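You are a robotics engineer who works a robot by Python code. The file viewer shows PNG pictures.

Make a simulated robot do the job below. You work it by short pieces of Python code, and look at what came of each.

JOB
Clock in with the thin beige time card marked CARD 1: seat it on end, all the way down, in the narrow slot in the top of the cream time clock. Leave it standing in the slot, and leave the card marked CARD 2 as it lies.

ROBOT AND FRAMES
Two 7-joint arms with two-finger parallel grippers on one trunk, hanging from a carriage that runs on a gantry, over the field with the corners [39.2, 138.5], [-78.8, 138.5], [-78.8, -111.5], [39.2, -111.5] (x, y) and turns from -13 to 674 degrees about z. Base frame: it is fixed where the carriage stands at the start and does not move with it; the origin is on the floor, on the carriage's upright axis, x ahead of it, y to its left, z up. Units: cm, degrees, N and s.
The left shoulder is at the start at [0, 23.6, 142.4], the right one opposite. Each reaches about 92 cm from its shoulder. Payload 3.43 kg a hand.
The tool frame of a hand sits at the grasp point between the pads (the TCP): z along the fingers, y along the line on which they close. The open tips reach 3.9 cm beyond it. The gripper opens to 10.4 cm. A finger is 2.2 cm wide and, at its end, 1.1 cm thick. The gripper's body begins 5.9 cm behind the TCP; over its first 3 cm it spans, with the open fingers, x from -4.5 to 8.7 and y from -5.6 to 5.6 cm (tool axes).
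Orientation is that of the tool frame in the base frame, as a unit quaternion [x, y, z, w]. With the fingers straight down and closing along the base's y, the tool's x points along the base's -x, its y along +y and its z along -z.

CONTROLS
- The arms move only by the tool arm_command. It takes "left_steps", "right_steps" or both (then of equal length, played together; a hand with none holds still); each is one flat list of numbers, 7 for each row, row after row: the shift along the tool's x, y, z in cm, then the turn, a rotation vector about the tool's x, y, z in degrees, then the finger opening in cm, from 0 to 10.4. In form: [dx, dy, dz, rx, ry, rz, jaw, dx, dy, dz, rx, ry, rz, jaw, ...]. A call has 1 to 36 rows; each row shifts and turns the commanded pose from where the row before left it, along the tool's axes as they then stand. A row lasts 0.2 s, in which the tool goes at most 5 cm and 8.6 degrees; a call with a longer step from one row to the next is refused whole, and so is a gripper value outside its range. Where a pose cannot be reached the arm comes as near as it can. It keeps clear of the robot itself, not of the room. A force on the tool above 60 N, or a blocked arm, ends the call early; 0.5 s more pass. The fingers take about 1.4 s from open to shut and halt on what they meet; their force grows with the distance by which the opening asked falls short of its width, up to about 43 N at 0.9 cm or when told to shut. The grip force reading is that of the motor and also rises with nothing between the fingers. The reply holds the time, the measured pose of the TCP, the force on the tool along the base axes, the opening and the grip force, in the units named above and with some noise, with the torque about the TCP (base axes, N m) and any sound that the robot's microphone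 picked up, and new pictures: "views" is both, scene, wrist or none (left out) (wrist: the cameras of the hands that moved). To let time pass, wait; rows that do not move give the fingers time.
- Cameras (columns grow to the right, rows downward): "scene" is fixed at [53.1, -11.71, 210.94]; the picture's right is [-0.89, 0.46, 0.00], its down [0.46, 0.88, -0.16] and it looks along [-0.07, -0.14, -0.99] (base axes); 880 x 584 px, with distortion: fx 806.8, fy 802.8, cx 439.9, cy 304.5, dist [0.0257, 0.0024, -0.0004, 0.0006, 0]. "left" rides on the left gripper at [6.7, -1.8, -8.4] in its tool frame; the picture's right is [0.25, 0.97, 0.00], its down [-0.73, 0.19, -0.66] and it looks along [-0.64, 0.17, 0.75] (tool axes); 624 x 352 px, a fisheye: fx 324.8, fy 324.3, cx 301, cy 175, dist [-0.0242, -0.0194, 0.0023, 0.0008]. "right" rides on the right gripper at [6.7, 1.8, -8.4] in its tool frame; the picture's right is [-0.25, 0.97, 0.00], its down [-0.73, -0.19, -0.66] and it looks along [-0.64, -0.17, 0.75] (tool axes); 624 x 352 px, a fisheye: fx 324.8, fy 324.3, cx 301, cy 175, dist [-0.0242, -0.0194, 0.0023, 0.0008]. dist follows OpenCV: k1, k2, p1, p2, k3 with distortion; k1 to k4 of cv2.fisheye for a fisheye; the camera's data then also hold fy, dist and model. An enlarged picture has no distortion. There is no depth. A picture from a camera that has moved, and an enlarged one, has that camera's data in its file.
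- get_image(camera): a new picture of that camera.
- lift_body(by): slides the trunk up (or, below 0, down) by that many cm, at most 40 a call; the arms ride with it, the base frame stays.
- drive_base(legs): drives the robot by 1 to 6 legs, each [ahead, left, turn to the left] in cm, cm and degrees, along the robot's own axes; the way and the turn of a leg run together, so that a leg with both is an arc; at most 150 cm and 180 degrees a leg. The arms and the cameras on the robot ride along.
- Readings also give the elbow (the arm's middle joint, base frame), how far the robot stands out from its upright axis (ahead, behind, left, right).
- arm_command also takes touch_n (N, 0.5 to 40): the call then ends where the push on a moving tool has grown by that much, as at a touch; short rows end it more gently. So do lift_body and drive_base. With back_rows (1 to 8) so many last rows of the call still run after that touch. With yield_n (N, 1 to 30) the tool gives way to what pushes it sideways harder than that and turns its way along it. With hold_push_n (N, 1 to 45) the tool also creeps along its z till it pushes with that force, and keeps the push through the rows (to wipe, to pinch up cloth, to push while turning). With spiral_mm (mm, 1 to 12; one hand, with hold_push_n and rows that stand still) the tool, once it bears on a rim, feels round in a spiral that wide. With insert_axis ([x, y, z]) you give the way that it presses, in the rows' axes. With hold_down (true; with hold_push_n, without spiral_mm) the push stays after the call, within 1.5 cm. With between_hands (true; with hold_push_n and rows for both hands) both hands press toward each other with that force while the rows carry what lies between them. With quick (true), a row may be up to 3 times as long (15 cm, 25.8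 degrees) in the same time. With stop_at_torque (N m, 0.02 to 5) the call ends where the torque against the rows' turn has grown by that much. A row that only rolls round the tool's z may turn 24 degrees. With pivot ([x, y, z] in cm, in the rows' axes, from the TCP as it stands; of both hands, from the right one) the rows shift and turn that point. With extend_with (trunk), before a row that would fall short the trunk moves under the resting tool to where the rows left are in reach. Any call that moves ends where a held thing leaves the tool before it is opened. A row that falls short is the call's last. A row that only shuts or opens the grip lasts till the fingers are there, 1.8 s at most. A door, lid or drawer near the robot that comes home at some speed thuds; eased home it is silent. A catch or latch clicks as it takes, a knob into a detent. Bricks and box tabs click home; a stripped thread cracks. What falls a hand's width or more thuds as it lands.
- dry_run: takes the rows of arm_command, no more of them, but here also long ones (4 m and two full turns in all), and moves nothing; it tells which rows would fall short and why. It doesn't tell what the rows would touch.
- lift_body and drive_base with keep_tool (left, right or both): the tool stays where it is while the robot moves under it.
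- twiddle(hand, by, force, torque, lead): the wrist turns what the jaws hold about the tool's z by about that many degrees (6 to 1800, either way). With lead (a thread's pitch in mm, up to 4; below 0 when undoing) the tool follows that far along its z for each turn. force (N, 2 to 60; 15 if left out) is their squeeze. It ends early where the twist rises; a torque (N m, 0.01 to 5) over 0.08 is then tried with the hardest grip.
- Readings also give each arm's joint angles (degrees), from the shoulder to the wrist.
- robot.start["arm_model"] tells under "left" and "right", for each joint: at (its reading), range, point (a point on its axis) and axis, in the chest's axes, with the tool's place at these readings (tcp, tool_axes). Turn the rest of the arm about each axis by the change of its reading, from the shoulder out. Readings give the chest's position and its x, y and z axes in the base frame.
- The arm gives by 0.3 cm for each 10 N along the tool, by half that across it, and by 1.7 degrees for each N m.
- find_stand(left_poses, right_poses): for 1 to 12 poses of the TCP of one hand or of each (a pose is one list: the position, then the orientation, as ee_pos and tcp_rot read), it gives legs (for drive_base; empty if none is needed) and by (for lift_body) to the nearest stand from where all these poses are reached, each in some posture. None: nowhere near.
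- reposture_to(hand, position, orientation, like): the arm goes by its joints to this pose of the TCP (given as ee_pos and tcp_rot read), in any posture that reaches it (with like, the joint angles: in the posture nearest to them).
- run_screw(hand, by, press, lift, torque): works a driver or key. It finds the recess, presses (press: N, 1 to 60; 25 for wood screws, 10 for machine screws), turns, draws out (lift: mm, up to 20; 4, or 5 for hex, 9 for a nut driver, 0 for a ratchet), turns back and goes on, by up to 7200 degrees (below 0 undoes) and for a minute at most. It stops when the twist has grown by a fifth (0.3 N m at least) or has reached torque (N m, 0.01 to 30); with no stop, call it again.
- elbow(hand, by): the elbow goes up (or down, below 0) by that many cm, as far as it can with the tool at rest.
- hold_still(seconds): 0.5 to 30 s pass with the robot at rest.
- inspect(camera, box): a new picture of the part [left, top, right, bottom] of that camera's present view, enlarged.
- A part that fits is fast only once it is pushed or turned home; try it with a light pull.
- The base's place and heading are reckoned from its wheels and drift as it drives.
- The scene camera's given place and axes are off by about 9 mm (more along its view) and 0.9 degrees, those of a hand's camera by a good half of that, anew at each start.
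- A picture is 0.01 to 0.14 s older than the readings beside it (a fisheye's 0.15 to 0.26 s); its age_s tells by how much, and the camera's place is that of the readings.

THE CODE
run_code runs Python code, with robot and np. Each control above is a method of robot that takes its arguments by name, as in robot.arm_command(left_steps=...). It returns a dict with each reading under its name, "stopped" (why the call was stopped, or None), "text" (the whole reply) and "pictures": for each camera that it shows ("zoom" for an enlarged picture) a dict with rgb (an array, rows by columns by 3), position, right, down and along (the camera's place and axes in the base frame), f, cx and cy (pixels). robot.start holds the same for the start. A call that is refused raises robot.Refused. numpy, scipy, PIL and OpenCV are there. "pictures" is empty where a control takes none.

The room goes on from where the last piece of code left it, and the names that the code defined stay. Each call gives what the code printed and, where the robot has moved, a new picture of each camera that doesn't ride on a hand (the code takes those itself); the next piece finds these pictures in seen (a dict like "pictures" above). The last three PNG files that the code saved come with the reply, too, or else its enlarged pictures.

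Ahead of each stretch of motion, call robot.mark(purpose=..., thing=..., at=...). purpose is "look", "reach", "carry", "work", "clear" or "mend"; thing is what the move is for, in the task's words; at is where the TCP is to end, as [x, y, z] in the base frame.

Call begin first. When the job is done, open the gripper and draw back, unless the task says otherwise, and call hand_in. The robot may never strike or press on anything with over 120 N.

Request:
begin()

```text
The code runs in /workdir/runs/start0.
time_s: 0.0
left_ee_pos: [51.2, 37.74, 100.05]
left_tcp_rot: [0.0, 1.0, 0.0, 0.0]
left_contact_force: [0.4, -0.7, -0.2]
left_torque: [-0.02, 0.0, -0.02]
left_gripper_width: 10.42
left_gripper_force: 0.0
left_joint angles: [15.5, 18.4, 9.1, 78.9, 129.5, 135.3, 114.0]
left_elbow: [15.5, 28.0, 114.42]
right_ee_pos: [33.99, -46.56, 99.93]
right_tcp_rot: [0.0, 1.0, 0.0, 0.0]
right_contact_force: [0.4, -0.4, 0.2]
right_torque: [-0.02, -0.04, 0.03]
right_gripper_width: 10.4
right_gripper_force: 0.0
right_joint angles: [34.1, -18.9, 39.7, 87.3, 127.2, 138.5, 93.1]
right_elbow: [3.29, -26.12, 113.38]
trunk travel left (down, up): [-51.7, 12.3]
robot x, y, heading: [-0.01, -0.21, -0.0]
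stands out: [57.3, 12.8, 44.3, 53.1]
chest position: [-0.02, 0.08, 142.33]
chest axes: [[1.0, 0.0, 0.0], [0.0, 1.0, 0.0], [0.0, 0.0, 1.0]]
at 0 s; pictures: scene
```

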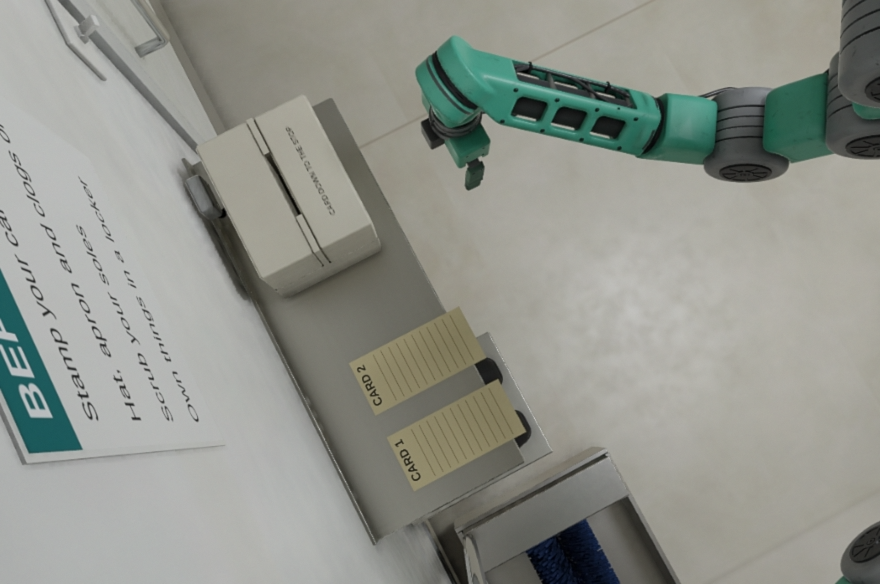

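```python
import cv2, json
from PIL import Image
print({k:(v if k not in('pictures','arm_model','text') else '..') for k,v in robot.start.items()})
print(robot.start['arm_model'])
p=robot.start['pictures']['scene']; print({k:v for k,v in p.items() if k!='rgb'})
z1=robot.inspect(camera='scene',box=[330,290,570,510])
z2=robot.inspect(camera='scene',box=[170,80,400,310])
for z in (z1,z2):
    q=z['pictures']['zoom']; print({k:v for k,v in q.items() if k!='rgb'}, q['rgb'].shape)
```

```text
{'stopped': None, 'text': '..', 'time_s': 0.0, 'left_ee_pos': [51.2, 37.74, 100.05], 'left_tcp_rot': [0.0, 1.0, 0.0, 0.0], 'left_contact_force': [0.4, -0.7, -0.2], 'left_torque': [-0.02, 0.0, -0.02], 'left_gripper_width': 10.42, 'left_gripper_force': 0.0, 'left_joint angles': [15.5, 18.4, 9.1, 78.9, 129.5, 135.3, 114.0], 'left_elbow': [15.5, 28.0, 114.42], 'right_ee_pos': [33.99, -46.56, 99.93], 'right_tcp_rot': [0.0, 1.0, 0.0, 0.0], 'right_contact_force': [0.4, -0.4, 0.2], 'right_torque': [-0.02, -0.04, 0.03], 'right_gripper_width': 10.4, 'right_gripper_force': 0.0, 'right_joint angles': [34.1, -18.9, 39.7, 87.3, 127.2, 138.5, 93.1], 'right_elbow': [3.29, -26.12, 113.38], 'trunk travel left (down, up)': [-51.7, 12.3], 'robot x, y, heading': [-0.01, -0.21, -0.0], 'stands out': [57.3, 12.8, 44.3, 53.1], 'chest position': [-0.02, 0.08, 142.33], 'chest axes': [[1.0, 0.0, 0.0], [0.0, 1.0, 0.0], [0.0, 0.0, 1.0]], 'pictures': '..', 'arm_model': '..'}
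{'left': {'at': [15.46, 18.44, 9.12, 78.86, 129.47, 135.26, 114.0], 'range': [[-107.0, 107.0], [-66.0, 124.0], [-26.0, 95.0], [2.0, 147.0], [-164.0, 164.0], [-164.0, 164.0], [-172.0, 172.0]], 'point': [[0.0, 23.59, 10.28], [0.0, 23.59, 0.0], [4.93, 24.95, -15.34], [15.35, 27.84, -27.94], [27.51, 31.2, -28.13], [51.19, 37.75, -20.89], [51.19, 37.75, -27.89]], 'axis': [[0.0, 0.0, 1.0], [0.2666, -0.9638, 0.0], [0.2666, -0.9638, 0.0], [0.2666, -0.9638, 0.0], [-0.9245, -0.2557, -0.2827], [-0.7913, 0.3522, 0.4998], [-0.0003, 0.0002, 1.0]], 'slides': [False, False, False, False, False, False, False], 'tcp': [51.19, 37.74, -42.34], 'tool_axes': [[-1.0, -0.0002, -0.0003], [-0.0002, 1.0, -0.0002], [0.0003, -0.0002, -1.0]]}, 'right': {'at': [34.05, -18.85, 39.72, 87.27, 127.18, 138.46, 93.12], 'range': [[-107.0, 107.0], [-66.0, 124.0], [-26.0, 95.0], [2.0, 147.0], [-164.0, 164.0], [-164.0, 164.0], [-172.0, 172.0]], 'point': [[0.0, -23.59, 10.28], [0.0, -23.59, 0.0], [-4.33, -20.67, -15.3], [3.35, -25.85, -29.07], [13.8, -32.92, -28.89], [33.97, -46.55, -20.91], [33.97, -46.55, -27.91]], 'axis': [[0.0, 0.0, -1.0], [-0.5599, -0.8285, 0.0], [-0.5599, -0.8285, 0.0], [-0.5599, -0.8285, 0.0], [0.7874, -0.5321, 0.3113], [0.8648, 0.0472, -0.4999], [0.0003, 0.0, -1.0]], 'slides': [False, False, False, False, False, False, False], 'tcp': [33.97, -46.55, -42.36], 'tool_axes': [[-1.0, 0.0001, -0.0003], [0.0001, 1.0, 0.0], [0.0003, 0.0, -1.0]]}}
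{'position': array([ 53.1 , -11.71, 210.94]), 'right': array([-0.8867,  0.4623,  0.    ]), 'down': array([ 0.4567,  0.8759, -0.1559]), 'along': array([-0.0721, -0.1382, -0.9878]), 'f': 806.8, 'cx': 439.9, 'cy': 304.5, 'fy': 802.8, 'dist': array([ 0.0257,  0.0024, -0.0004,  0.0006,  0.    ]), 'model': 'radial', 'age_s': 0.061}
{'position': array([ 53.1 , -11.71, 210.94]), 'right': array([-0.8867,  0.4623,  0.    ]), 'down': array([ 0.4567,  0.8759, -0.1559]), 'along': array([-0.0721, -0.1382, -0.9878]), 'f': 2120.1, 'cx': 413.5, 'cy': 38.2, 'age_s': 0.061} (580, 880, 3)
{'position': array([ 53.1 , -11.71, 210.94]), 'right': array([-0.8867,  0.4623,  0.    ]), 'down': array([ 0.4567,  0.8759, -0.1559]), 'along': array([-0.0721, -0.1382, -0.9878]), 'f': 2029.9, 'cx': 828.8, 'cy': 566.2, 'age_s': 0.061} (580, 880, 3)
at 0 s; pictures: 002_zoom.png, 003_zoom.png
```

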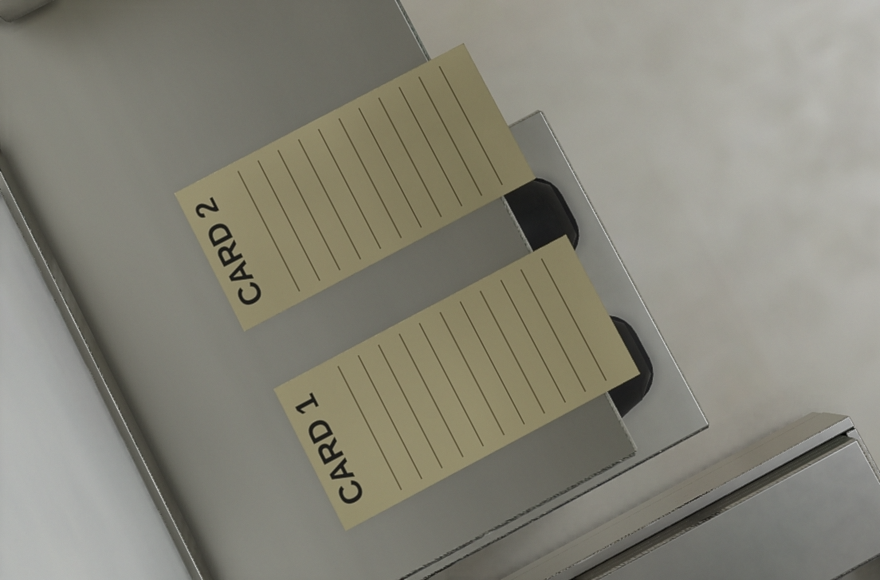

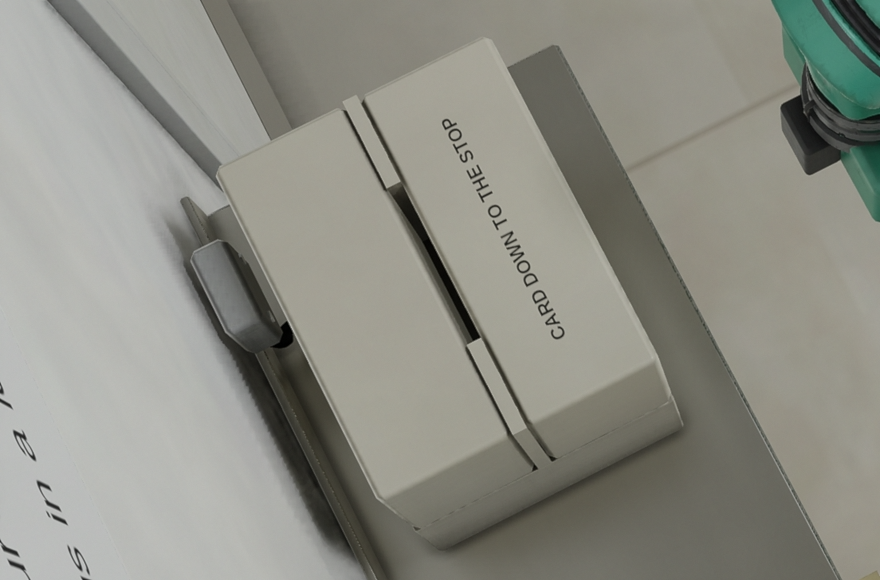

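```python
def info(q): return {k:(np.round(v,4).tolist() if hasattr(v,'shape') else v) for k,v in q.items() if k!='rgb'}
L0=robot.get_image(camera='left')['pictures']['left']; R0=robot.get_image(camera='right')['pictures']['right']
S0=robot.start['pictures']['scene']
print(info(L0));print(info(R0))
Image.fromarray(L0['rgb']).resize((1248,704),Image.LANCZOS).save('L0.png')
Image.fromarray(R0['rgb']).resize((1248,704),Image.LANCZOS).save('R0.png')
Image.fromarray(S0['rgb']).resize((1760,1168),Image.LANCZOS).save('S0.png')
```

```text
{'position': [44.5, 35.92, 108.44], 'right': [-0.2536, 0.9673, -0.0012], 'down': [0.728, 0.1917, 0.6582], 'along': [0.6369, 0.1661, -0.7529], 'f': 324.8, 'cx': 301.0, 'cy': 175.0, 'fy': 324.3, 'dist': [-0.0242, -0.0194, 0.0023, 0.0008], 'model': 'fisheye', 'age_s': 0.193}
{'position': [27.13, -44.75, 108.28], 'right': [0.2541, 0.9672, 0.0011], 'down': [0.729, -0.1922, 0.6569], 'along': [0.6356, -0.166, -0.754], 'f': 324.8, 'cx': 301.0, 'cy': 175.0, 'fy': 324.3, 'dist': [-0.0242, -0.0194, 0.0023, 0.0008], 'model': 'fisheye', 'age_s': 0.195}
at 0 s; pictures: L0.png, R0.png, S0.png
```

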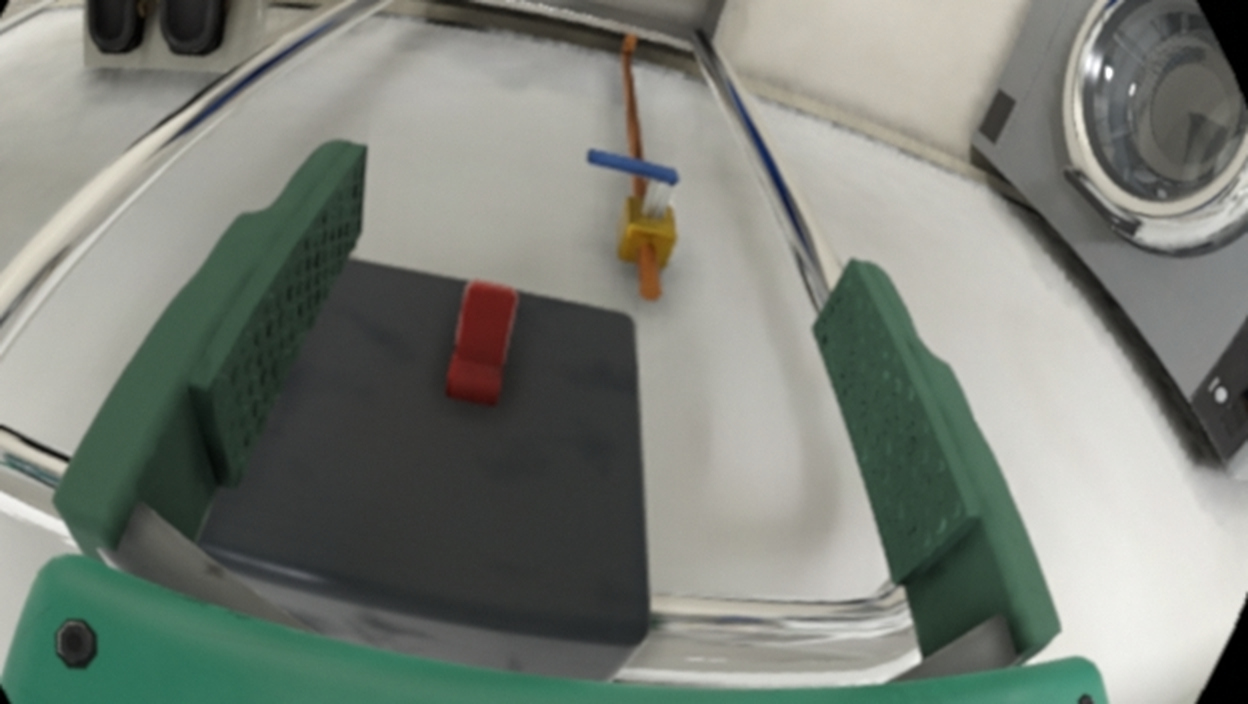

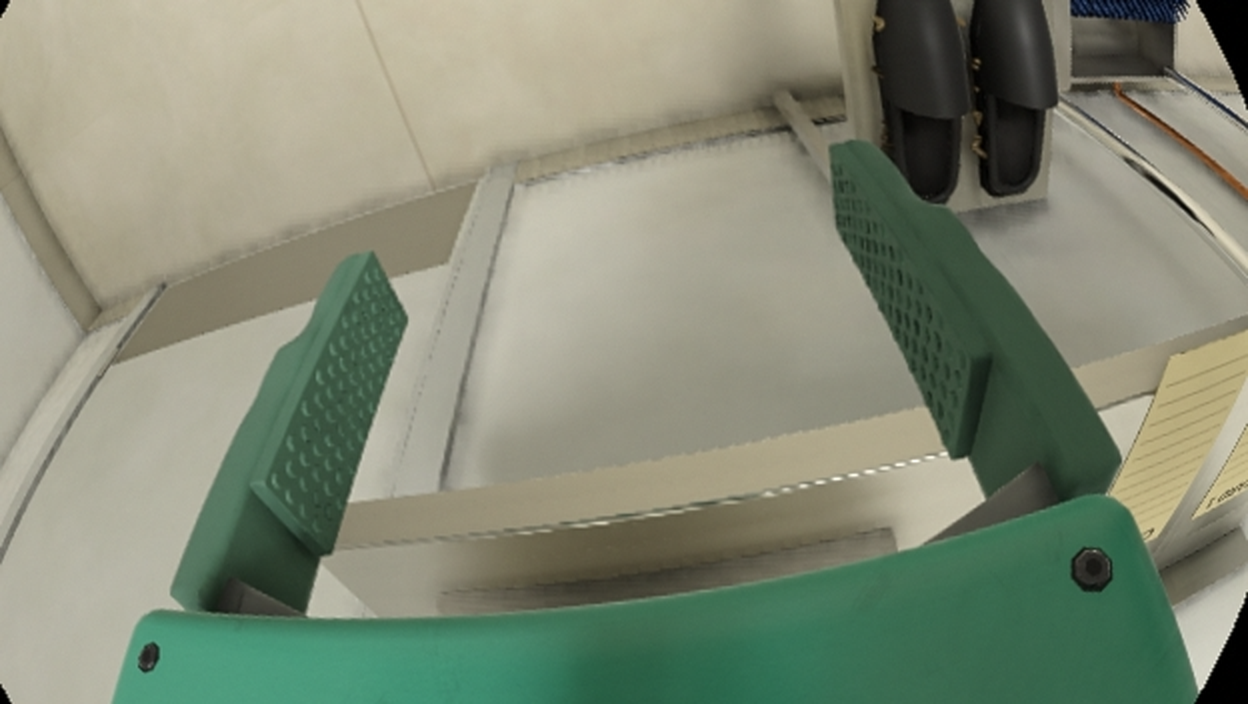

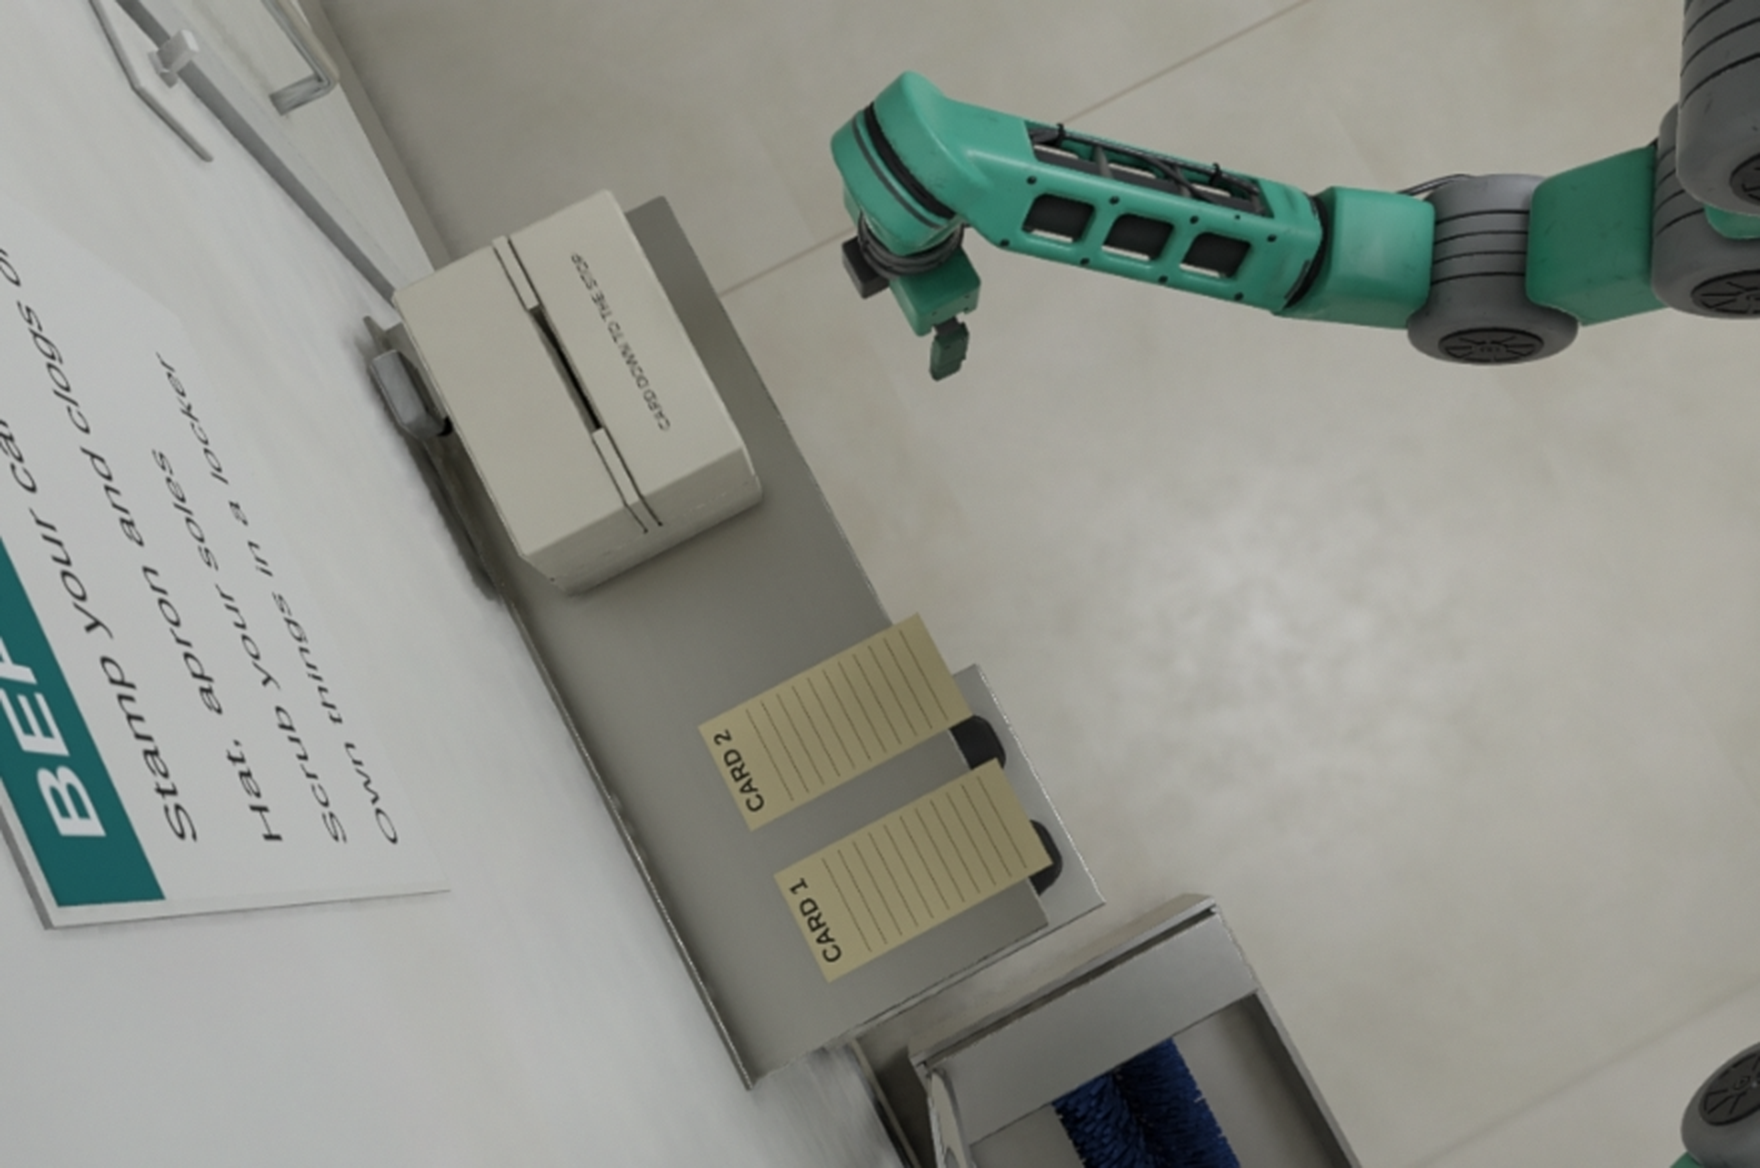

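```python
from scipy.spatial.transform import Rotation as Rot
def ray(p,u,v):
    fx=p['f']; fy=p.get('fy',fx)
    K=np.array([[fx,0,p['cx']],[0,fy,p['cy']],[0,0,1.]])
    pt=np.array([[[u,v]]],float)
    m=p.get('model')
    if m=='fisheye': n=cv2.fisheye.undistortPoints(pt,K,np.array(p['dist'],float))[0,0]
    elif m: n=cv2.undistortPoints(pt,K,np.array(p['dist'],float))[0,0]
    else: n=np.array([(u-p['cx'])/fx,(v-p['cy'])/fy])
    d=n[0]*np.array(p['right'])+n[1]*np.array(p['down'])+np.array(p['along'])
    return np.array(p['position'],float),d/np.linalg.norm(d)
def proj(p,X):
    X=np.atleast_2d(X)-np.array(p['position'])
    c=np.stack([X@np.array(p['right']),X@np.array(p['down']),X@np.array(p['along'])],1)
    fx=p['f']; fy=p.get('fy',fx); m=p.get('model')
    if m=='fisheye':
        r=np.hypot(c[:,0],c[:,1]); th=np.arctan2(r,c[:,2]); k=p['dist']
        td=th*(1+k[0]*th**2+k[1]*th**4+k[2]*th**6+k[3]*th**8)
        return np.stack([fx*td*c[:,0]/r+p['cx'],fy*td*c[:,1]/r+p['cy']],1)
    K=np.array([[fx,0,p['cx']],[0,fy,p['cy']],[0,0,1.]])
    return cv2.projectPoints(c.astype(float),np.zeros(3),np.zeros(3),K,np.array(p['dist'],float) if m else None)[0][:,0]
def onz(p,u,v,z):
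    o,d=ray(p,u,v); return o+d*(z-o[2])/d[2]
def tri(*rs):
    A=np.zeros((3,3));b=np.zeros(3)
    for o,d in rs:
        M=np.eye(3)-np.outer(d,d);A+=M;b+=M@o
    X=np.linalg.solve(A,b)
    return X,[float(np.linalg.norm(np.cross(X-o,d))) for o,d in rs]
np.set_printoptions(precision=2,suppress=True)
Z1=z1['pictures']['zoom'];Z2=z2['pictures']['zoom']
ZR=robot.inspect(camera='right',box=[500,140,624,290])['pictures']['zoom']; print(info(ZR),ZR['rgb'].shape)
ZR2=robot.inspect(camera='right',box=[140,190,500,330])['pictures']['zoom']; print(info(ZR2),ZR2['rgb'].shape)
```

```text
{'position': [27.13, -44.75, 108.28], 'right': [0.2541, 0.9672, 0.0011], 'down': [0.729, -0.1922, 0.6569], 'along': [0.6356, -0.166, -0.754], 'f': 516.7, 'cx': -371.1, 'cy': 182.8, 'age_s': 0.195} (624, 624, 3)
{'position': [27.13, -44.75, 108.28], 'right': [0.2541, 0.9672, 0.0011], 'down': [0.729, -0.1922, 0.6569], 'along': [0.6356, -0.166, -0.754], 'f': 442.7, 'cx': 268.2, 'cy': 162.8, 'age_s': 0.195} (624, 624, 3)
at 0 s; pictures: 006_zoom.png, 007_zoom.png
```

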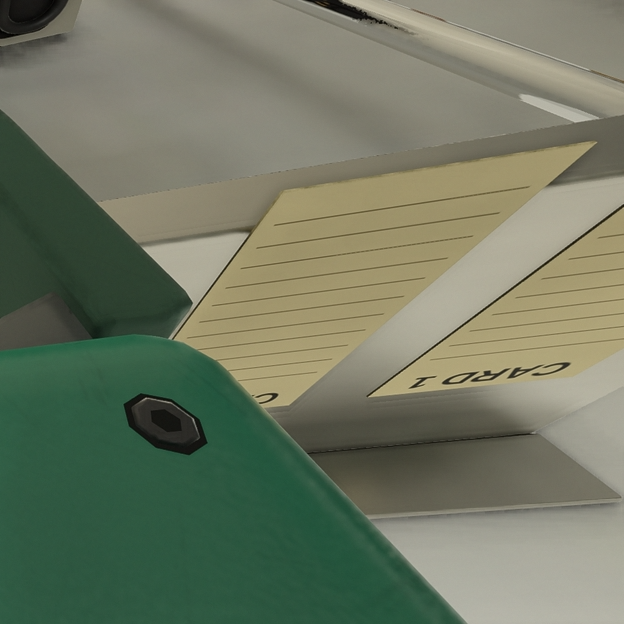

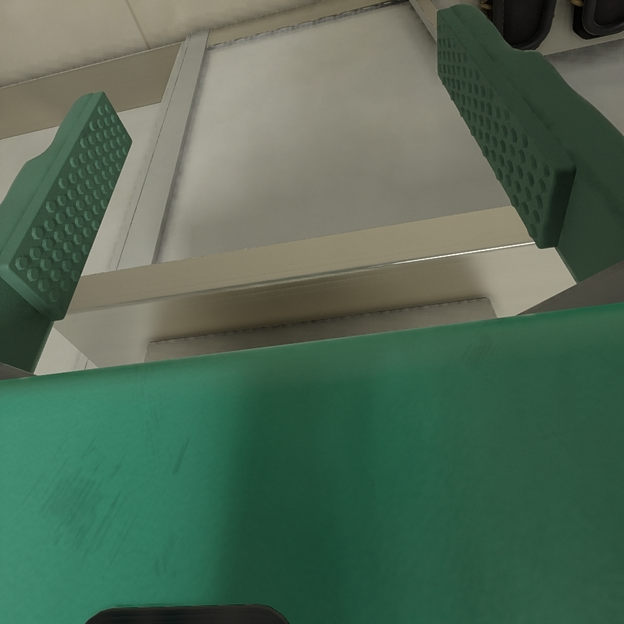

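```python
for n,a,b in [('c2 near -y',(464,43),(283,189)),('c2 near +y',(535.5,179),(597,142)),('c1 far -y',(274,390),(368,397)),('c2 far +y',(245,331),(291,405))]:
    print(n,tri(ray(Z1,*a),ray(ZR,*b)))
print('lip',tri(ray(S0,375,544),ray(ZR,621,499)))
for z in (90,92,94):
    print(z)
    for n,a in [('c1',[(274,390),(346,531),(640,374),(566,235)]),('c2',[(174,193),(245,331),(535.5,179),(464,43)]),('edge',[(400,0),(430,58),(503,196),(532,251),(608,391),(636,455)])]:
        P=np.array([onz(Z1,*x,z) for x in a]); print(n,P[:,:2].tolist() and P[:,:2].round(2).tolist(), np.linalg.norm(np.diff(P,axis=0),axis=1))
```

```text
c2 near -y (array([ 42.81, -26.7 ,  95.83]), [0.608666138846939, 0.6086661388469405])
c2 near +y (array([ 43.02, -18.29,  95.72]), [0.7568698124797726, 0.756869812479776])
c1 far -y (array([ 60.53, -14.78,  95.78]), [0.5745762295853835, 0.5745762295853705])
c2 far +y (array([ 60.42, -18.25,  95.85]), [0.495762100781869, 0.4957621007818745])
lip (array([68.12, -2.86, 99.03]), [0.5641643982138826, 0.5641643982138791])
90
c1 [[60.5, -14.49], [60.46, -5.72], [41.81, -5.75], [41.82, -14.56]] [ 8.76 18.64  8.82]
c2 [[60.53, -27.02], [60.46, -18.18], [41.86, -18.18], [41.82, -27.03]] [ 8.84 18.61  8.85]
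edge [[43.93, -30.98], [43.96, -27.17], [43.96, -18.18], [43.96, -14.66], [43.86, -5.75], [44.15, -1.91]] [3.81 8.98 3.53 8.91 3.85]
92
c1 [[60.38, -14.44], [60.33, -5.82], [42.0, -5.85], [42.01, -14.52]] [ 8.62 18.33  8.67]
c2 [[60.41, -26.76], [60.34, -18.07], [42.04, -18.08], [42.0, -26.78]] [ 8.69 18.3   8.7 ]
edge [[44.08, -30.66], [44.11, -26.91], [44.11, -18.08], [44.11, -14.61], [44.01, -5.85], [44.3, -2.07]] [3.75 8.83 3.47 8.76 3.78]
94
c1 [[60.26, -14.4], [60.21, -5.92], [42.19, -5.94], [42.19, -14.47]] [ 8.47 18.03  8.52]
c2 [[60.29, -26.51], [60.22, -17.96], [42.23, -17.97], [42.19, -26.53]] [ 8.55 17.99  8.56]
edge [[44.23, -30.34], [44.27, -26.65], [44.26, -17.97], [44.26, -14.56], [44.17, -5.95], [44.45, -2.24]] [3.69 8.69 3.41 8.61 3.72]
at 0 s; pictures: none, as the robot has not moved
```

```python
Z3=robot.inspect(camera='scene',box=[232,135,332,235])['pictures']['zoom']; print(info(Z3))
Z4=robot.inspect(camera='scene',box=[245,200,395,300])['pictures']['zoom']; print(info(Z4))
Z5=robot.inspect(camera='scene',box=[450,365,560,470])['pictures']['zoom']; print(info(Z5))
```

```text
{'position': [53.1, -11.71, 210.94], 'right': [-0.8867, 0.4623, 0.0], 'down': [0.4567, 0.8759, -0.1559], 'along': [-0.0721, -0.1382, -0.9878], 'f': 4665.7, 'cx': 1351.5, 'cy': 983.4, 'age_s': 0.061}
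{'position': [53.1, -11.71, 210.94], 'right': [-0.8867, 0.4623, 0.0], 'down': [0.4567, 0.8759, -0.1559], 'along': [-0.0721, -0.1382, -0.9878], 'f': 4661.8, 'cx': 1131.9, 'cy': 606.3, 'age_s': 0.061}
{'position': [53.1, -11.71, 210.94], 'right': [-0.8867, 0.4623, 0.0], 'down': [0.4567, 0.8759, -0.1559], 'along': [-0.0721, -0.1382, -0.9878], 'f': 4439.3, 'cx': 82.2, 'cy': -334.3, 'age_s': 0.061}
at 0 s; pictures: 008_zoom.png, 009_zoom.png, 010_zoom.png
```

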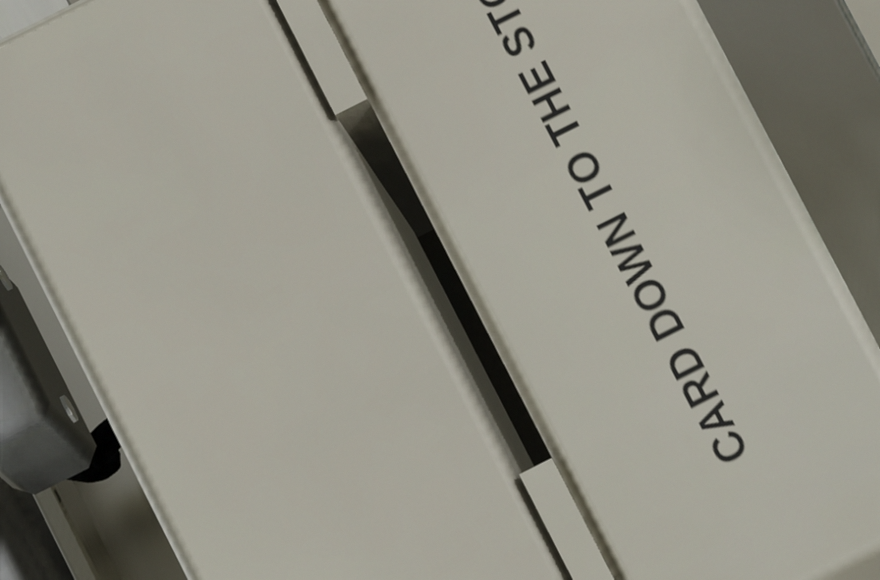

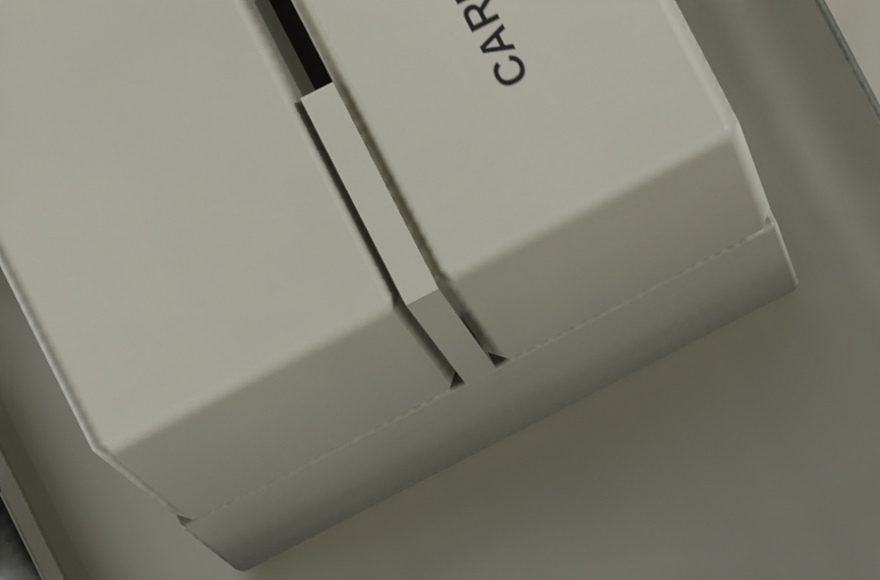

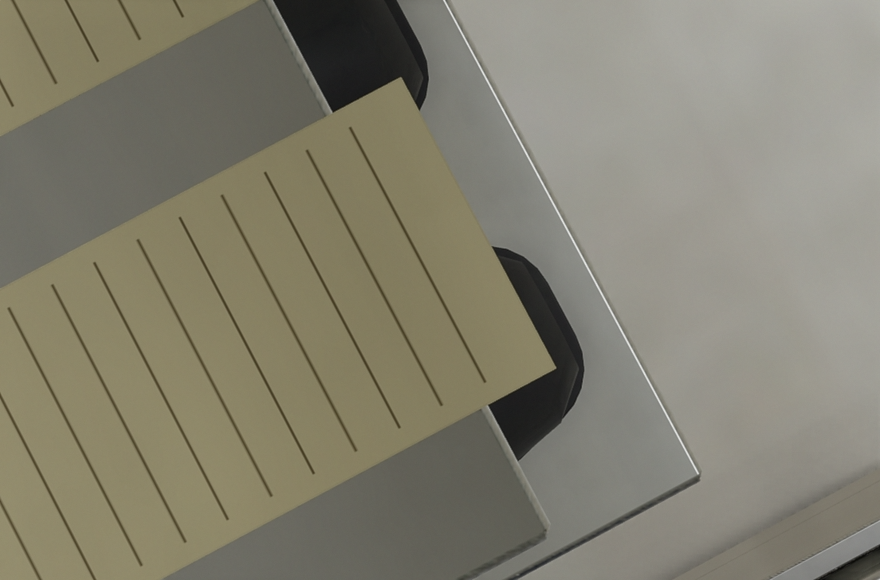

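```python
zs=94.0
for b,t,m in [((241,571),(98,453),(184,521)),((799,287),(738,124),(772,222))]:
    B=onz(Z4,*b,zs); print(B, tri((B,np.array([0,0,1.])),ray(Z4,*t)), tri((B,np.array([0,0,1.])),ray(Z4,*m)))
for zt in (107,108,109,110):
    P=np.array([onz(Z3,*a,zt) for a in [(336,115),(367,99),(552,459),(520,475)]])
    print(zt,P[:,:2].tolist() and P[:,:2].round(2).tolist(),P.mean(0))
# tool position check in scene image
print(proj(S0,[[33.99,-46.56+5.75,99.93-3.9],[33.99,-46.56+5.75,99.93]]))
Z6=robot.inspect(camera='scene',box=[410,100,510,200])['pictures']['zoom']
print(proj(Z6,[[33.99+s*1.1,-46.56+yy,99.93-3.9] for s in(-1,1) for yy in (5.2,6.3)]))
```

```text
[ 64.23 -39.35  94.  ] (array([ 64.27, -39.33, 110.31]), [0.04756453752669398, 0.04756453752666848]) (array([ 64.22, -39.35, 101.26]), [0.005972781344455616, 0.005972781344468377])
[ 48.31 -39.38  94.  ] (array([ 48.41, -39.4 , 110.45]), [0.10132738668542739, 0.10132738668541998]) (array([ 48.38, -39.39, 101.22]), [0.07472576138196448, 0.07472576138196707])
107 [[56.99, -55.27], [56.18, -55.29], [56.15, -45.55], [56.97, -45.55]] [ 56.58 -50.41 107.  ]
108 [[56.95, -54.85], [56.15, -54.87], [56.12, -45.22], [56.93, -45.22]] [ 56.54 -50.04 108.  ]
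109 [[56.92, -54.44], [56.12, -54.45], [56.1, -44.9], [56.9, -44.89]] [ 56.51 -49.67 109.  ]
110 [[56.88, -54.02], [56.09, -54.03], [56.07, -44.57], [56.86, -44.57]] [ 56.47 -49.3  110.  ]
[[463.62 194.36]
 [464.42 186.42]]
[[488.87 509.69]
 [509.07 546.69]
 [412.42 548.27]
 [432.55 585.37]]
at 0 s; pictures: 011_zoom.png
```

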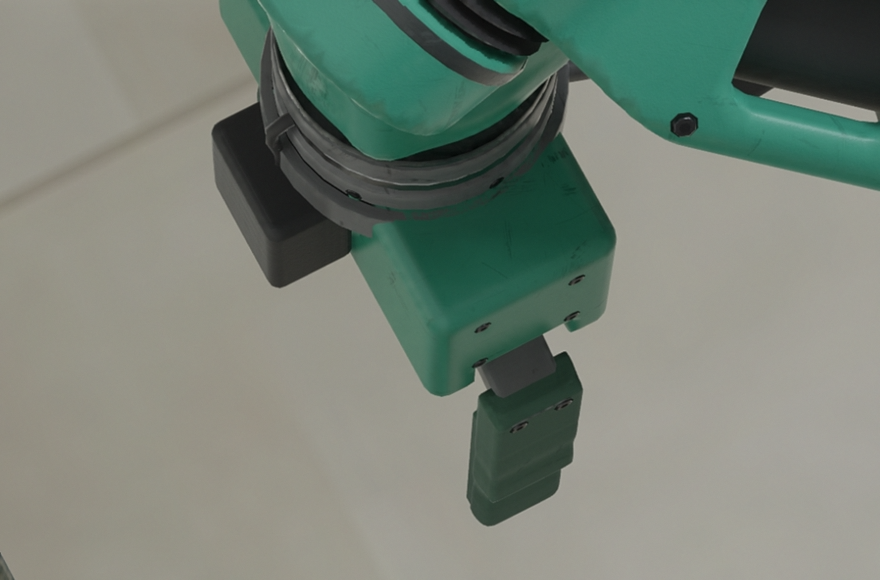

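```python
F1=robot.inspect(camera='right',box=[80,115,230,305])['pictures']['zoom']
F2=robot.inspect(camera='right',box=[395,60,565,250])['pictures']['zoom']
r=robot.get_image(camera='right'); print(r['text'])
```

```text
taken
at 0 s; pictures: 012_zoom.png, 013_zoom.png
```

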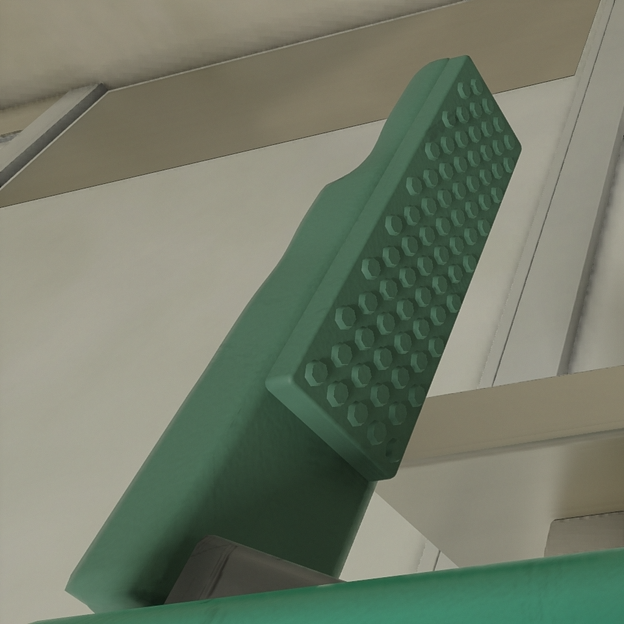

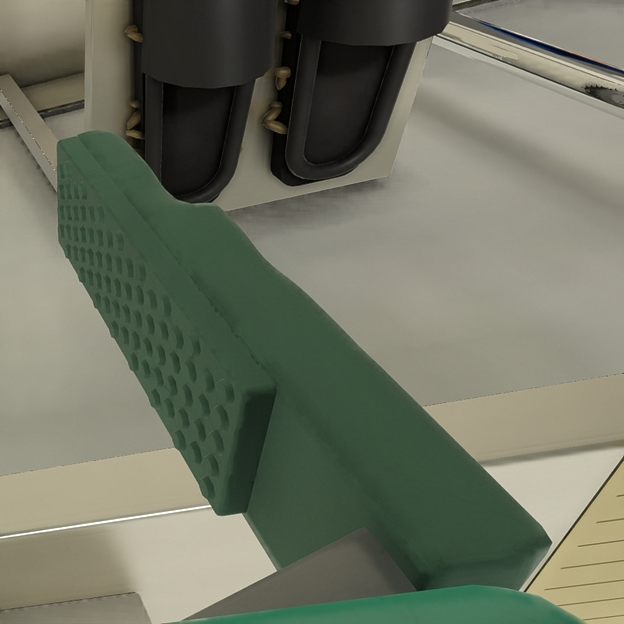

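```python
from scipy.optimize import least_squares
T0p=np.array(robot.start['right_ee_pos']);T0R=Rot.from_quat(robot.start['right_tcp_rot'])
print(T0R.inv().apply(R0['position']-T0p), [T0R.inv().apply(R0[k]).round(4).tolist() for k in('right','down','along')])
def ony(p,u,v,y,Tp=T0p,TR=T0R):
    o,d=ray(p,u,v);o=TR.inv().apply(o-Tp);d=TR.inv().apply(d);return o+d*(y-o[1])/d[1]
obs=[(F1,(469,54),(1,-1,1)),(F1,(522,148),(-1,-1,1)),(F1,(393,481),(-1,-1,0)),(F1,(291,378),(1,-1,0)),
     (F2,(57,139),(1,1,1)),(F2,(58,243),(-1,1,1)),(F2,(217,518),(-1,1,0)),(F2,(243,392),(1,1,0))]
for p,uv,s in obs: print(s,ony(p,*uv,5.2*s[1]))
print({k:v for k,v in r.items() if k!='pictures'})
```

```text
[ 6.86  1.81 -8.35] [[-0.2541, 0.9672, -0.0011], [-0.729, -0.1922, -0.6569], [-0.6356, -0.166, 0.754]]
(1, -1, 1) [ 0.86 -5.2   3.87]
(-1, -1, 1) [-1.22 -5.2   3.8 ]
(-1, -1, 0) [-1.12 -5.2  -3.02]
(1, -1, 0) [ 0.97 -5.2  -2.94]
(1, 1, 1) [0.82 5.2  4.01]
(-1, 1, 1) [-1.4   5.2   4.03]
(-1, 1, 0) [-1.33  5.2  -2.88]
(1, 1, 0) [ 0.84  5.2  -2.85]
{'stopped': None, 'text': 'taken', 'taken': ''}
at 0 s; pictures: none, as the robot has not moved
```

```python
from scipy.spatial.transform import Slerp
def RM(x,y,z): return Rot.from_matrix(np.array([x,y,z],float).T)
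RG=RM([0,1,0],[0,0,1],[1,0,0]); RS=RM([0,1,0],[1,0,0],[0,0,-1])
RG2=RM([0,-1,0],[0,0,-1],[1,0,0]); RS2=RM([0,-1,0],[-1,0,0],[0,0,-1])
def rows(p0,R0_,poses):
    out=[];p,R=np.array(p0,float),R0_
    for q,Q,j in poses:
        out+=list(R.inv().apply(np.array(q,float)-p))+list((R.inv()*Q).as_rotvec(degrees=True))+[j]
        p,R=np.array(q,float),Q
    return [float(x) for x in out]
for G,S in((RG,RS),(RG2,RS2)):
    ps=[([35,-9.5,95.3],G,3),([41.8,-9.5,95.3],G,3),([38,-12,104],G,3),([58,-48.6,134],S,3),([58,-48.6,122],S,3)]
    for n in (1,2,4,5):
        d=robot.dry_run(right_steps=rows(T0p,T0R,ps[:n])); print(n,d['text'])
    print(robot.find_stand(right_poses=[list(p)+list(Q.as_quat()) for p,Q,j in ps])['text'])
```

```text
1 right hand would fall short: row 1 (row 1: joint 5 at its end (1 is at the shoulder); short by 27.4 cm and 88.0 degrees; another posture of the arm reaches the last pose; with extend_with the robot looks for a place from which the rows are in reach)
2 right hand would fall short: row 1, 2 (row 1: joint 5 at its end (1 is at the shoulder); short by 27.4 cm and 88.0 degrees; another posture of the arm reaches the last pose; with extend_with the robot looks for a place from which the rows are in reach)
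4 right hand would fall short: row 1, 2, 3, 4 (row 1: joint 5 at its end (1 is at the shoulder); short by 27.4 cm and 88.0 degrees; another posture of the arm reaches the last pose; with extend_with the robot looks for a place from which the rows are in reach)
5 right hand would fall short: row 1, 2, 3, 4 (row 1: joint 5 at its end (1 is at the shoulder); short by 27.4 cm and 88.0 degrees; another posture of the arm reaches the last pose; with extend_with the robot looks for a place from which the rows are in reach)
legs: [[15.0, 7.5, 0.0]]
by: 10.0
1 right hand would fall short: row 1 (row 1: joint 7 at its end (1 is at the shoulder); short by 11.3 cm and 36.0 degrees; another posture of the arm reaches the last pose; with extend_with the robot looks for a place from which the rows are in reach)
2 right hand would fall short: row 1, 2 (row 1: joint 7 at its end (1 is at the shoulder); short by 11.3 cm and 36.0 degrees; another posture of the arm reaches the last pose; with extend_with the robot looks for a place from which the rows are in reach)
4 right hand would fall short: row 1, 2, 3 (row 1: joint 7 at its end (1 is at the shoulder); short by 11.3 cm and 36.0 degrees; another posture of the arm reaches the last pose; with extend_with the robot looks for a place from which the rows are in reach)
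5 right hand would fall short: row 1, 2, 3 (row 1: joint 7 at its end (1 is at the shoulder); short by 11.3 cm and 36.0 degrees; another posture of the arm reaches the last pose; with extend_with the robot looks for a place from which the rows are in reach)
legs: [[15.0, 7.5, 0.0]]
by: 10.0
at 0 s; pictures: scene
```

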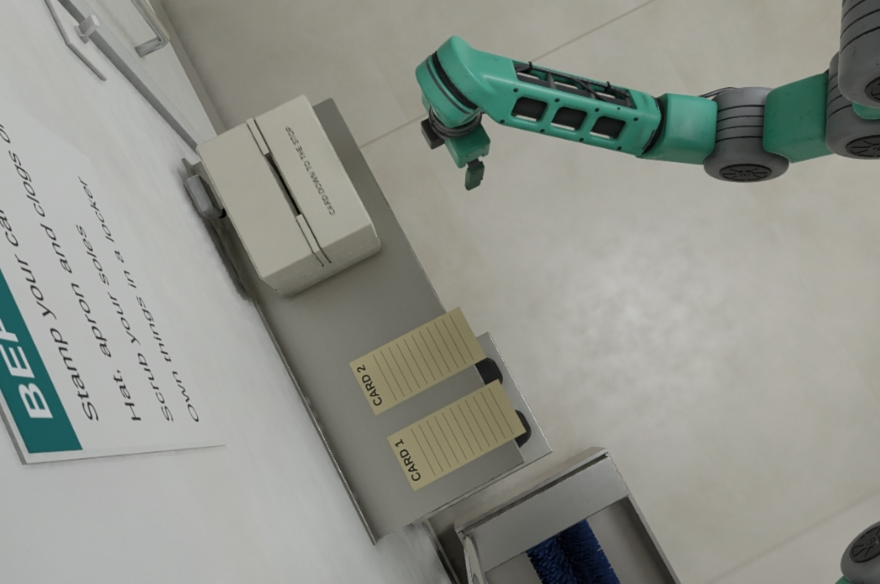

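```python
AM=robot.start['arm_model']
def fk(side,q,pts=False):
    m=AM[side];R=Rot.identity();t=np.zeros(3);P=[]
    for i in range(7):
        a=np.array(m['axis'][i],float);a/=np.linalg.norm(a);c=np.array(m['point'][i],float)
        P.append(R.apply(c)+t)
        Ri=Rot.from_rotvec(a*np.radians(q[i]-m['at'][i]))
        t=R.apply(c-Ri.apply(c))+t;R=R*Ri
    p=R.apply(m['tcp'])+t;Q=R*Rot.from_matrix(np.array(m['tool_axes']).T)
    return (p,Q,np.array(P)) if pts else (p,Q)
def ik(side,p,Q,q0,chest,w=0.003,mar=2):
    rg=np.array(AM[side]['range']);q0=np.clip(q0,rg[:,0]+mar+.01,rg[:,1]-mar-.01)
    def f(q):
        a,A=fk(side,q);return np.r_[a+chest-p,(A*Q.inv()).as_rotvec(degrees=True)*0.5,w*(q-q0)]
    s=least_squares(f,q0,bounds=(rg[:,0]+mar,rg[:,1]-mar),max_nfev=60)
    return s.x,np.linalg.norm(s.fun[:6])
CH=np.array([0,0,142.35]);q0=np.array(AM['right']['at'])
np.set_printoptions(precision=1,suppress=True,linewidth=150)
for nm,G,S in(('A',RG,RS),('B',RG2,RS2)):
  for p,Q,ch in (([35,-9.5,95.3],G,CH),([41.8,-9.5,95.3],G,CH),([41.8,-9.5,95.3],G,CH+[0,0,12]),([58,-48.6,134],S,CH+[0,0,12]),([58,-48.6,122],S,CH+[0,0,12])):
    for sd in ([0,-20,30,80,120,60,0],[0,-20,30,80,-120,60,0],[0,-20,30,80,0,-60,0],[0,-20,30,80,0,-60,150],[0,-20,30,80,0,-60,-150]):
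        q,e=ik('right',np.array(p),Q,np.array(sd,float),ch)
        if e<0.1: print(nm,p,ch[2],q,round(e,3))
```

```text
A [35, -9.5, 95.3] 142.35 [-46.1 -40.6  17.2  89.9  53.2  59.   15.3] 0.003
A [35, -9.5, 95.3] 142.35 [-46.1 -50.4  37.2  76.7  50.5  60.4  18.4] 0.007
A [35, -9.5, 95.3] 142.35 [-46.1 -42.5  20.9  87.6  52.8  59.2  15.8] 0.006
A [35, -9.5, 95.3] 142.35 [-46.1 -49.9  36.2  77.4  50.7  60.3  18.3] 0.012
A [35, -9.5, 95.3] 142.35 [ -46.1  -40.4   16.8   90.2  -95.1  -59.1 -133.2] 0.004
A [41.8, -9.5, 95.3] 142.35 [-34.7 -31.7  16.1  85.1  51.2  46.1  21.3] 0.004
A [41.8, -9.5, 95.3] 142.35 [-34.7 -44.4  43.6  65.9  45.9  48.6  26.5] 0.007
A [41.8, -9.5, 95.3] 142.35 [-34.7 -34.2  21.3  81.8  50.4  46.4  22.1] 0.005
A [41.8, -9.5, 95.3] 142.35 [ -34.7  -31.4   15.6   85.4 -104.7  -46.1 -134.8] 0.006
A [41.8, -9.5, 95.3] 154.35 [-34.7 -13.6   7.   57.1  31.6  59.1  39.5] 0.006
A [41.8, -9.5, 95.3] 154.35 [-34.7 -18.9  20.4  47.1  30.   60.7  40.8] 0.006
A [41.8, -9.5, 95.3] 154.35 [-34.7 -13.7   7.2  57.   31.6  59.1  39.5] 0.006
A [41.8, -9.5, 95.3] 154.35 [-34.7 -15.9  12.6  53.2  31.   59.6  40. ] 0.009
A [41.8, -9.5, 95.3] 154.35 [ -34.7  -13.8    7.5   56.8 -116.7  -59.2 -108.8] 0.007
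A [58, -48.6, 134] 154.35 [  23.3   41.6   59.7    4.   130.8  133.3 -162.5] 0.007
A [58, -48.6, 134] 154.35 [  23.3   41.6   59.7    4.    49.2 -133.3  115.9] 0.006
A [58, -48.6, 134] 154.35 [  23.3   40.2   48.8   22.1   57.2 -144.3  123.9] 0.005
A [58, -48.6, 122] 154.35 [  23.3   32.9   45.3   20.9  137.3  123.1 -156. ] 0.006
A [58, -48.6, 122] 154.35 [  23.3   32.9   46.4   19.4   42.3 -122.4  108.9] 0.005
A [58, -48.6, 122] 154.35 [  23.3   34.9   32.9   35.5   46.9 -129.8  113.5] 0.004
B [35, -9.5, 95.3] 142.35 [-46.1 -40.   16.   90.7 -95.  -59.   46.7] 0.007
B [35, -9.5, 95.3] 142.35 [-46.2 -39.3  14.6  91.5 -94.9 -59.   46.5] 0.005
B [35, -9.5, 95.3] 142.35 [ -46.1  -43.7   23.4   86.    52.5   59.4 -163.9] 0.007
B [41.8, -9.5, 95.3] 142.35 [ -34.7  -31.4   15.6   85.4 -104.7  -46.1   45.2] 0.006
B [41.8, -9.5, 95.3] 142.35 [ -34.7  -30.3   13.2   86.9 -104.5  -46.    44.8] 0.007
B [41.8, -9.5, 95.3] 142.35 [ -34.7  -35.5   24.    79.9   49.9   46.6 -157.5] 0.006
B [41.8, -9.5, 95.3] 154.35 [ -34.7  -12.4    4.2   59.  -116.6  -58.9   70.8] 0.008
B [41.8, -9.5, 95.3] 154.35 [ -34.7  -13.2    6.    57.8 -116.6  -59.1   71. ] 0.008
B [41.8, -9.5, 95.3] 154.35 [ -34.7  -14.1    8.1   56.4   31.5   59.2 -140.4] 0.006
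B [58, -48.6, 134] 154.35 [ 23.3  40.7  44.   28.1 119.6 148.2   6.3] 0.004
B [58, -48.6, 134] 154.35 [  23.3   40.5   45.5   26.3   59.4 -147.   -54. ] 0.005
B [58, -48.6, 134] 154.35 [  23.3   41.2   58.8    6.    50.  -134.5  -63.3] 0.006
B [58, -48.6, 122] 154.35 [ 23.3  36.   28.8  39.5 132.  131.5  18.7] 0.003
B [58, -48.6, 122] 154.35 [  23.3   35.7   30.    38.3   47.7 -131.   -65.7] 0.004
B [58, -48.6, 122] 154.35 [  23.3   33.    43.9   22.8   43.2 -124.   -70.1] 0.005
at 0 s; pictures: none, as the robot has not moved
```

```python
def Ry(a): return Rot.from_euler('y',a,degrees=True)
def Rz(a): return Rot.from_euler('z',a,degrees=True)
def Rx(a): return Rot.from_euler('x',a,degrees=True)
def sm(s): s=np.clip(s,0,1); return s*s*(3-2*s)
w=np.ones(36);w[[0,-1]]=.35;w[[1,-2]]=.7;w[[2,-3]]=.9
S=np.cumsum(w)/w.sum()
PA=np.array([34.5,-9.5,95.6])
path=[]
for s in S:
    p=T0p+(PA-T0p)*sm(s)+np.array([-2.0,0,0])*np.sin(np.pi*s)
    path.append((p,Ry(-90*s)*Rz(270*s)*T0R,10.4+(3.0-10.4)*min(1,max(0,(s-.45)/.45))))
q=q0.copy()
for i,(p,Q,j) in enumerate(path):
    q,e=ik('right',p,Q,q,CH)
    box=np.array([[x,y,z] for x in(-4.5,9.5) for y in(-5.6,5.6) for z in(-5.9,-12)]+[[x,y,3.9] for x in(-1.1,1.1) for y in(-j/2-1.1,j/2+1.1)])
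    if i%3==2: print(i,p,q,round(e,2),'max x',(Q.apply(box)+p)[:,0].max().round(1))
rw=rows(T0p,T0R,path);A=np.array(rw).reshape(-1,7);print(np.linalg.norm(A[:,3:6],axis=1).max())
print(robot.dry_run(right_steps=rw)['text'])
```

```text
2 [ 33.6 -46.2  99.9] [ 35.5 -22.4  38.9  91.9 135.3 131.2  82.1] 0.0 max x 38.9
5 [ 33.1 -44.4  99.7] [ 36.4 -29.2  37.1  99.7 147.1 119.6  65.2] 0.0 max x 38.7
8 [ 32.7 -41.4  99.3] [ 35.5 -36.7  34.2 107.8 158.3 106.4  48.8] 0.0 max x 39.8
11 [ 32.4 -37.5  98.9] [ 30.1 -19.1 -13.  138.4 162.   98.8  33.6] 1.28 max x 39.9
14 [ 32.3 -32.9  98.3] [ 16.9 -28.1 -13.1 142.1 162.   80.4  30.2] 3.4 max x 39.6
17 [ 32.2 -28.   97.8] [  3.5 -37.6 -13.1 141.8 162.   55.1  30.2] 2.96 max x 38.5
20 [ 32.4 -23.2  97.2] [ -4.4 -41.5 -13.4 138.7 162.   36.3  21.9] 0.62 max x 37.2
23 [ 32.7 -18.6  96.7] [-19.7 -40.3 -14.6 134.4 130.3  30.2  38.4] 0.0 max x 36.7
26 [ 33.1 -14.7  96.2] [-34.3 -36.4 -15.2 128.1  97.9  39.   45.8] 0.0 max x 37.7
29 [ 33.6 -11.6  95.9] [-43.3 -31.2 -16.  121.1  79.1  48.8  36.3] 0.0 max x 38.1
32 [34.1 -9.9 95.6] [-47.1 -26.4 -17.  114.1  64.4  55.9  22. ] 0.0 max x 38.3
35 [34.5 -9.5 95.6] [-47.2 -23.8 -17.7 109.9  55.2  59.4  12.4] 0.0 max x 38.4
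8.394751197393024
right hand would fall short: row 12, 13, 14, 15, 16 (row 12: joint 3, 5 at its end (1 is at the shoulder); short by 0.5 cm and 3.0 degrees; another posture of the arm reaches the last pose; with extend_with the robot looks for a place from which the rows are in reach)
at 0 s; pictures: scene
```

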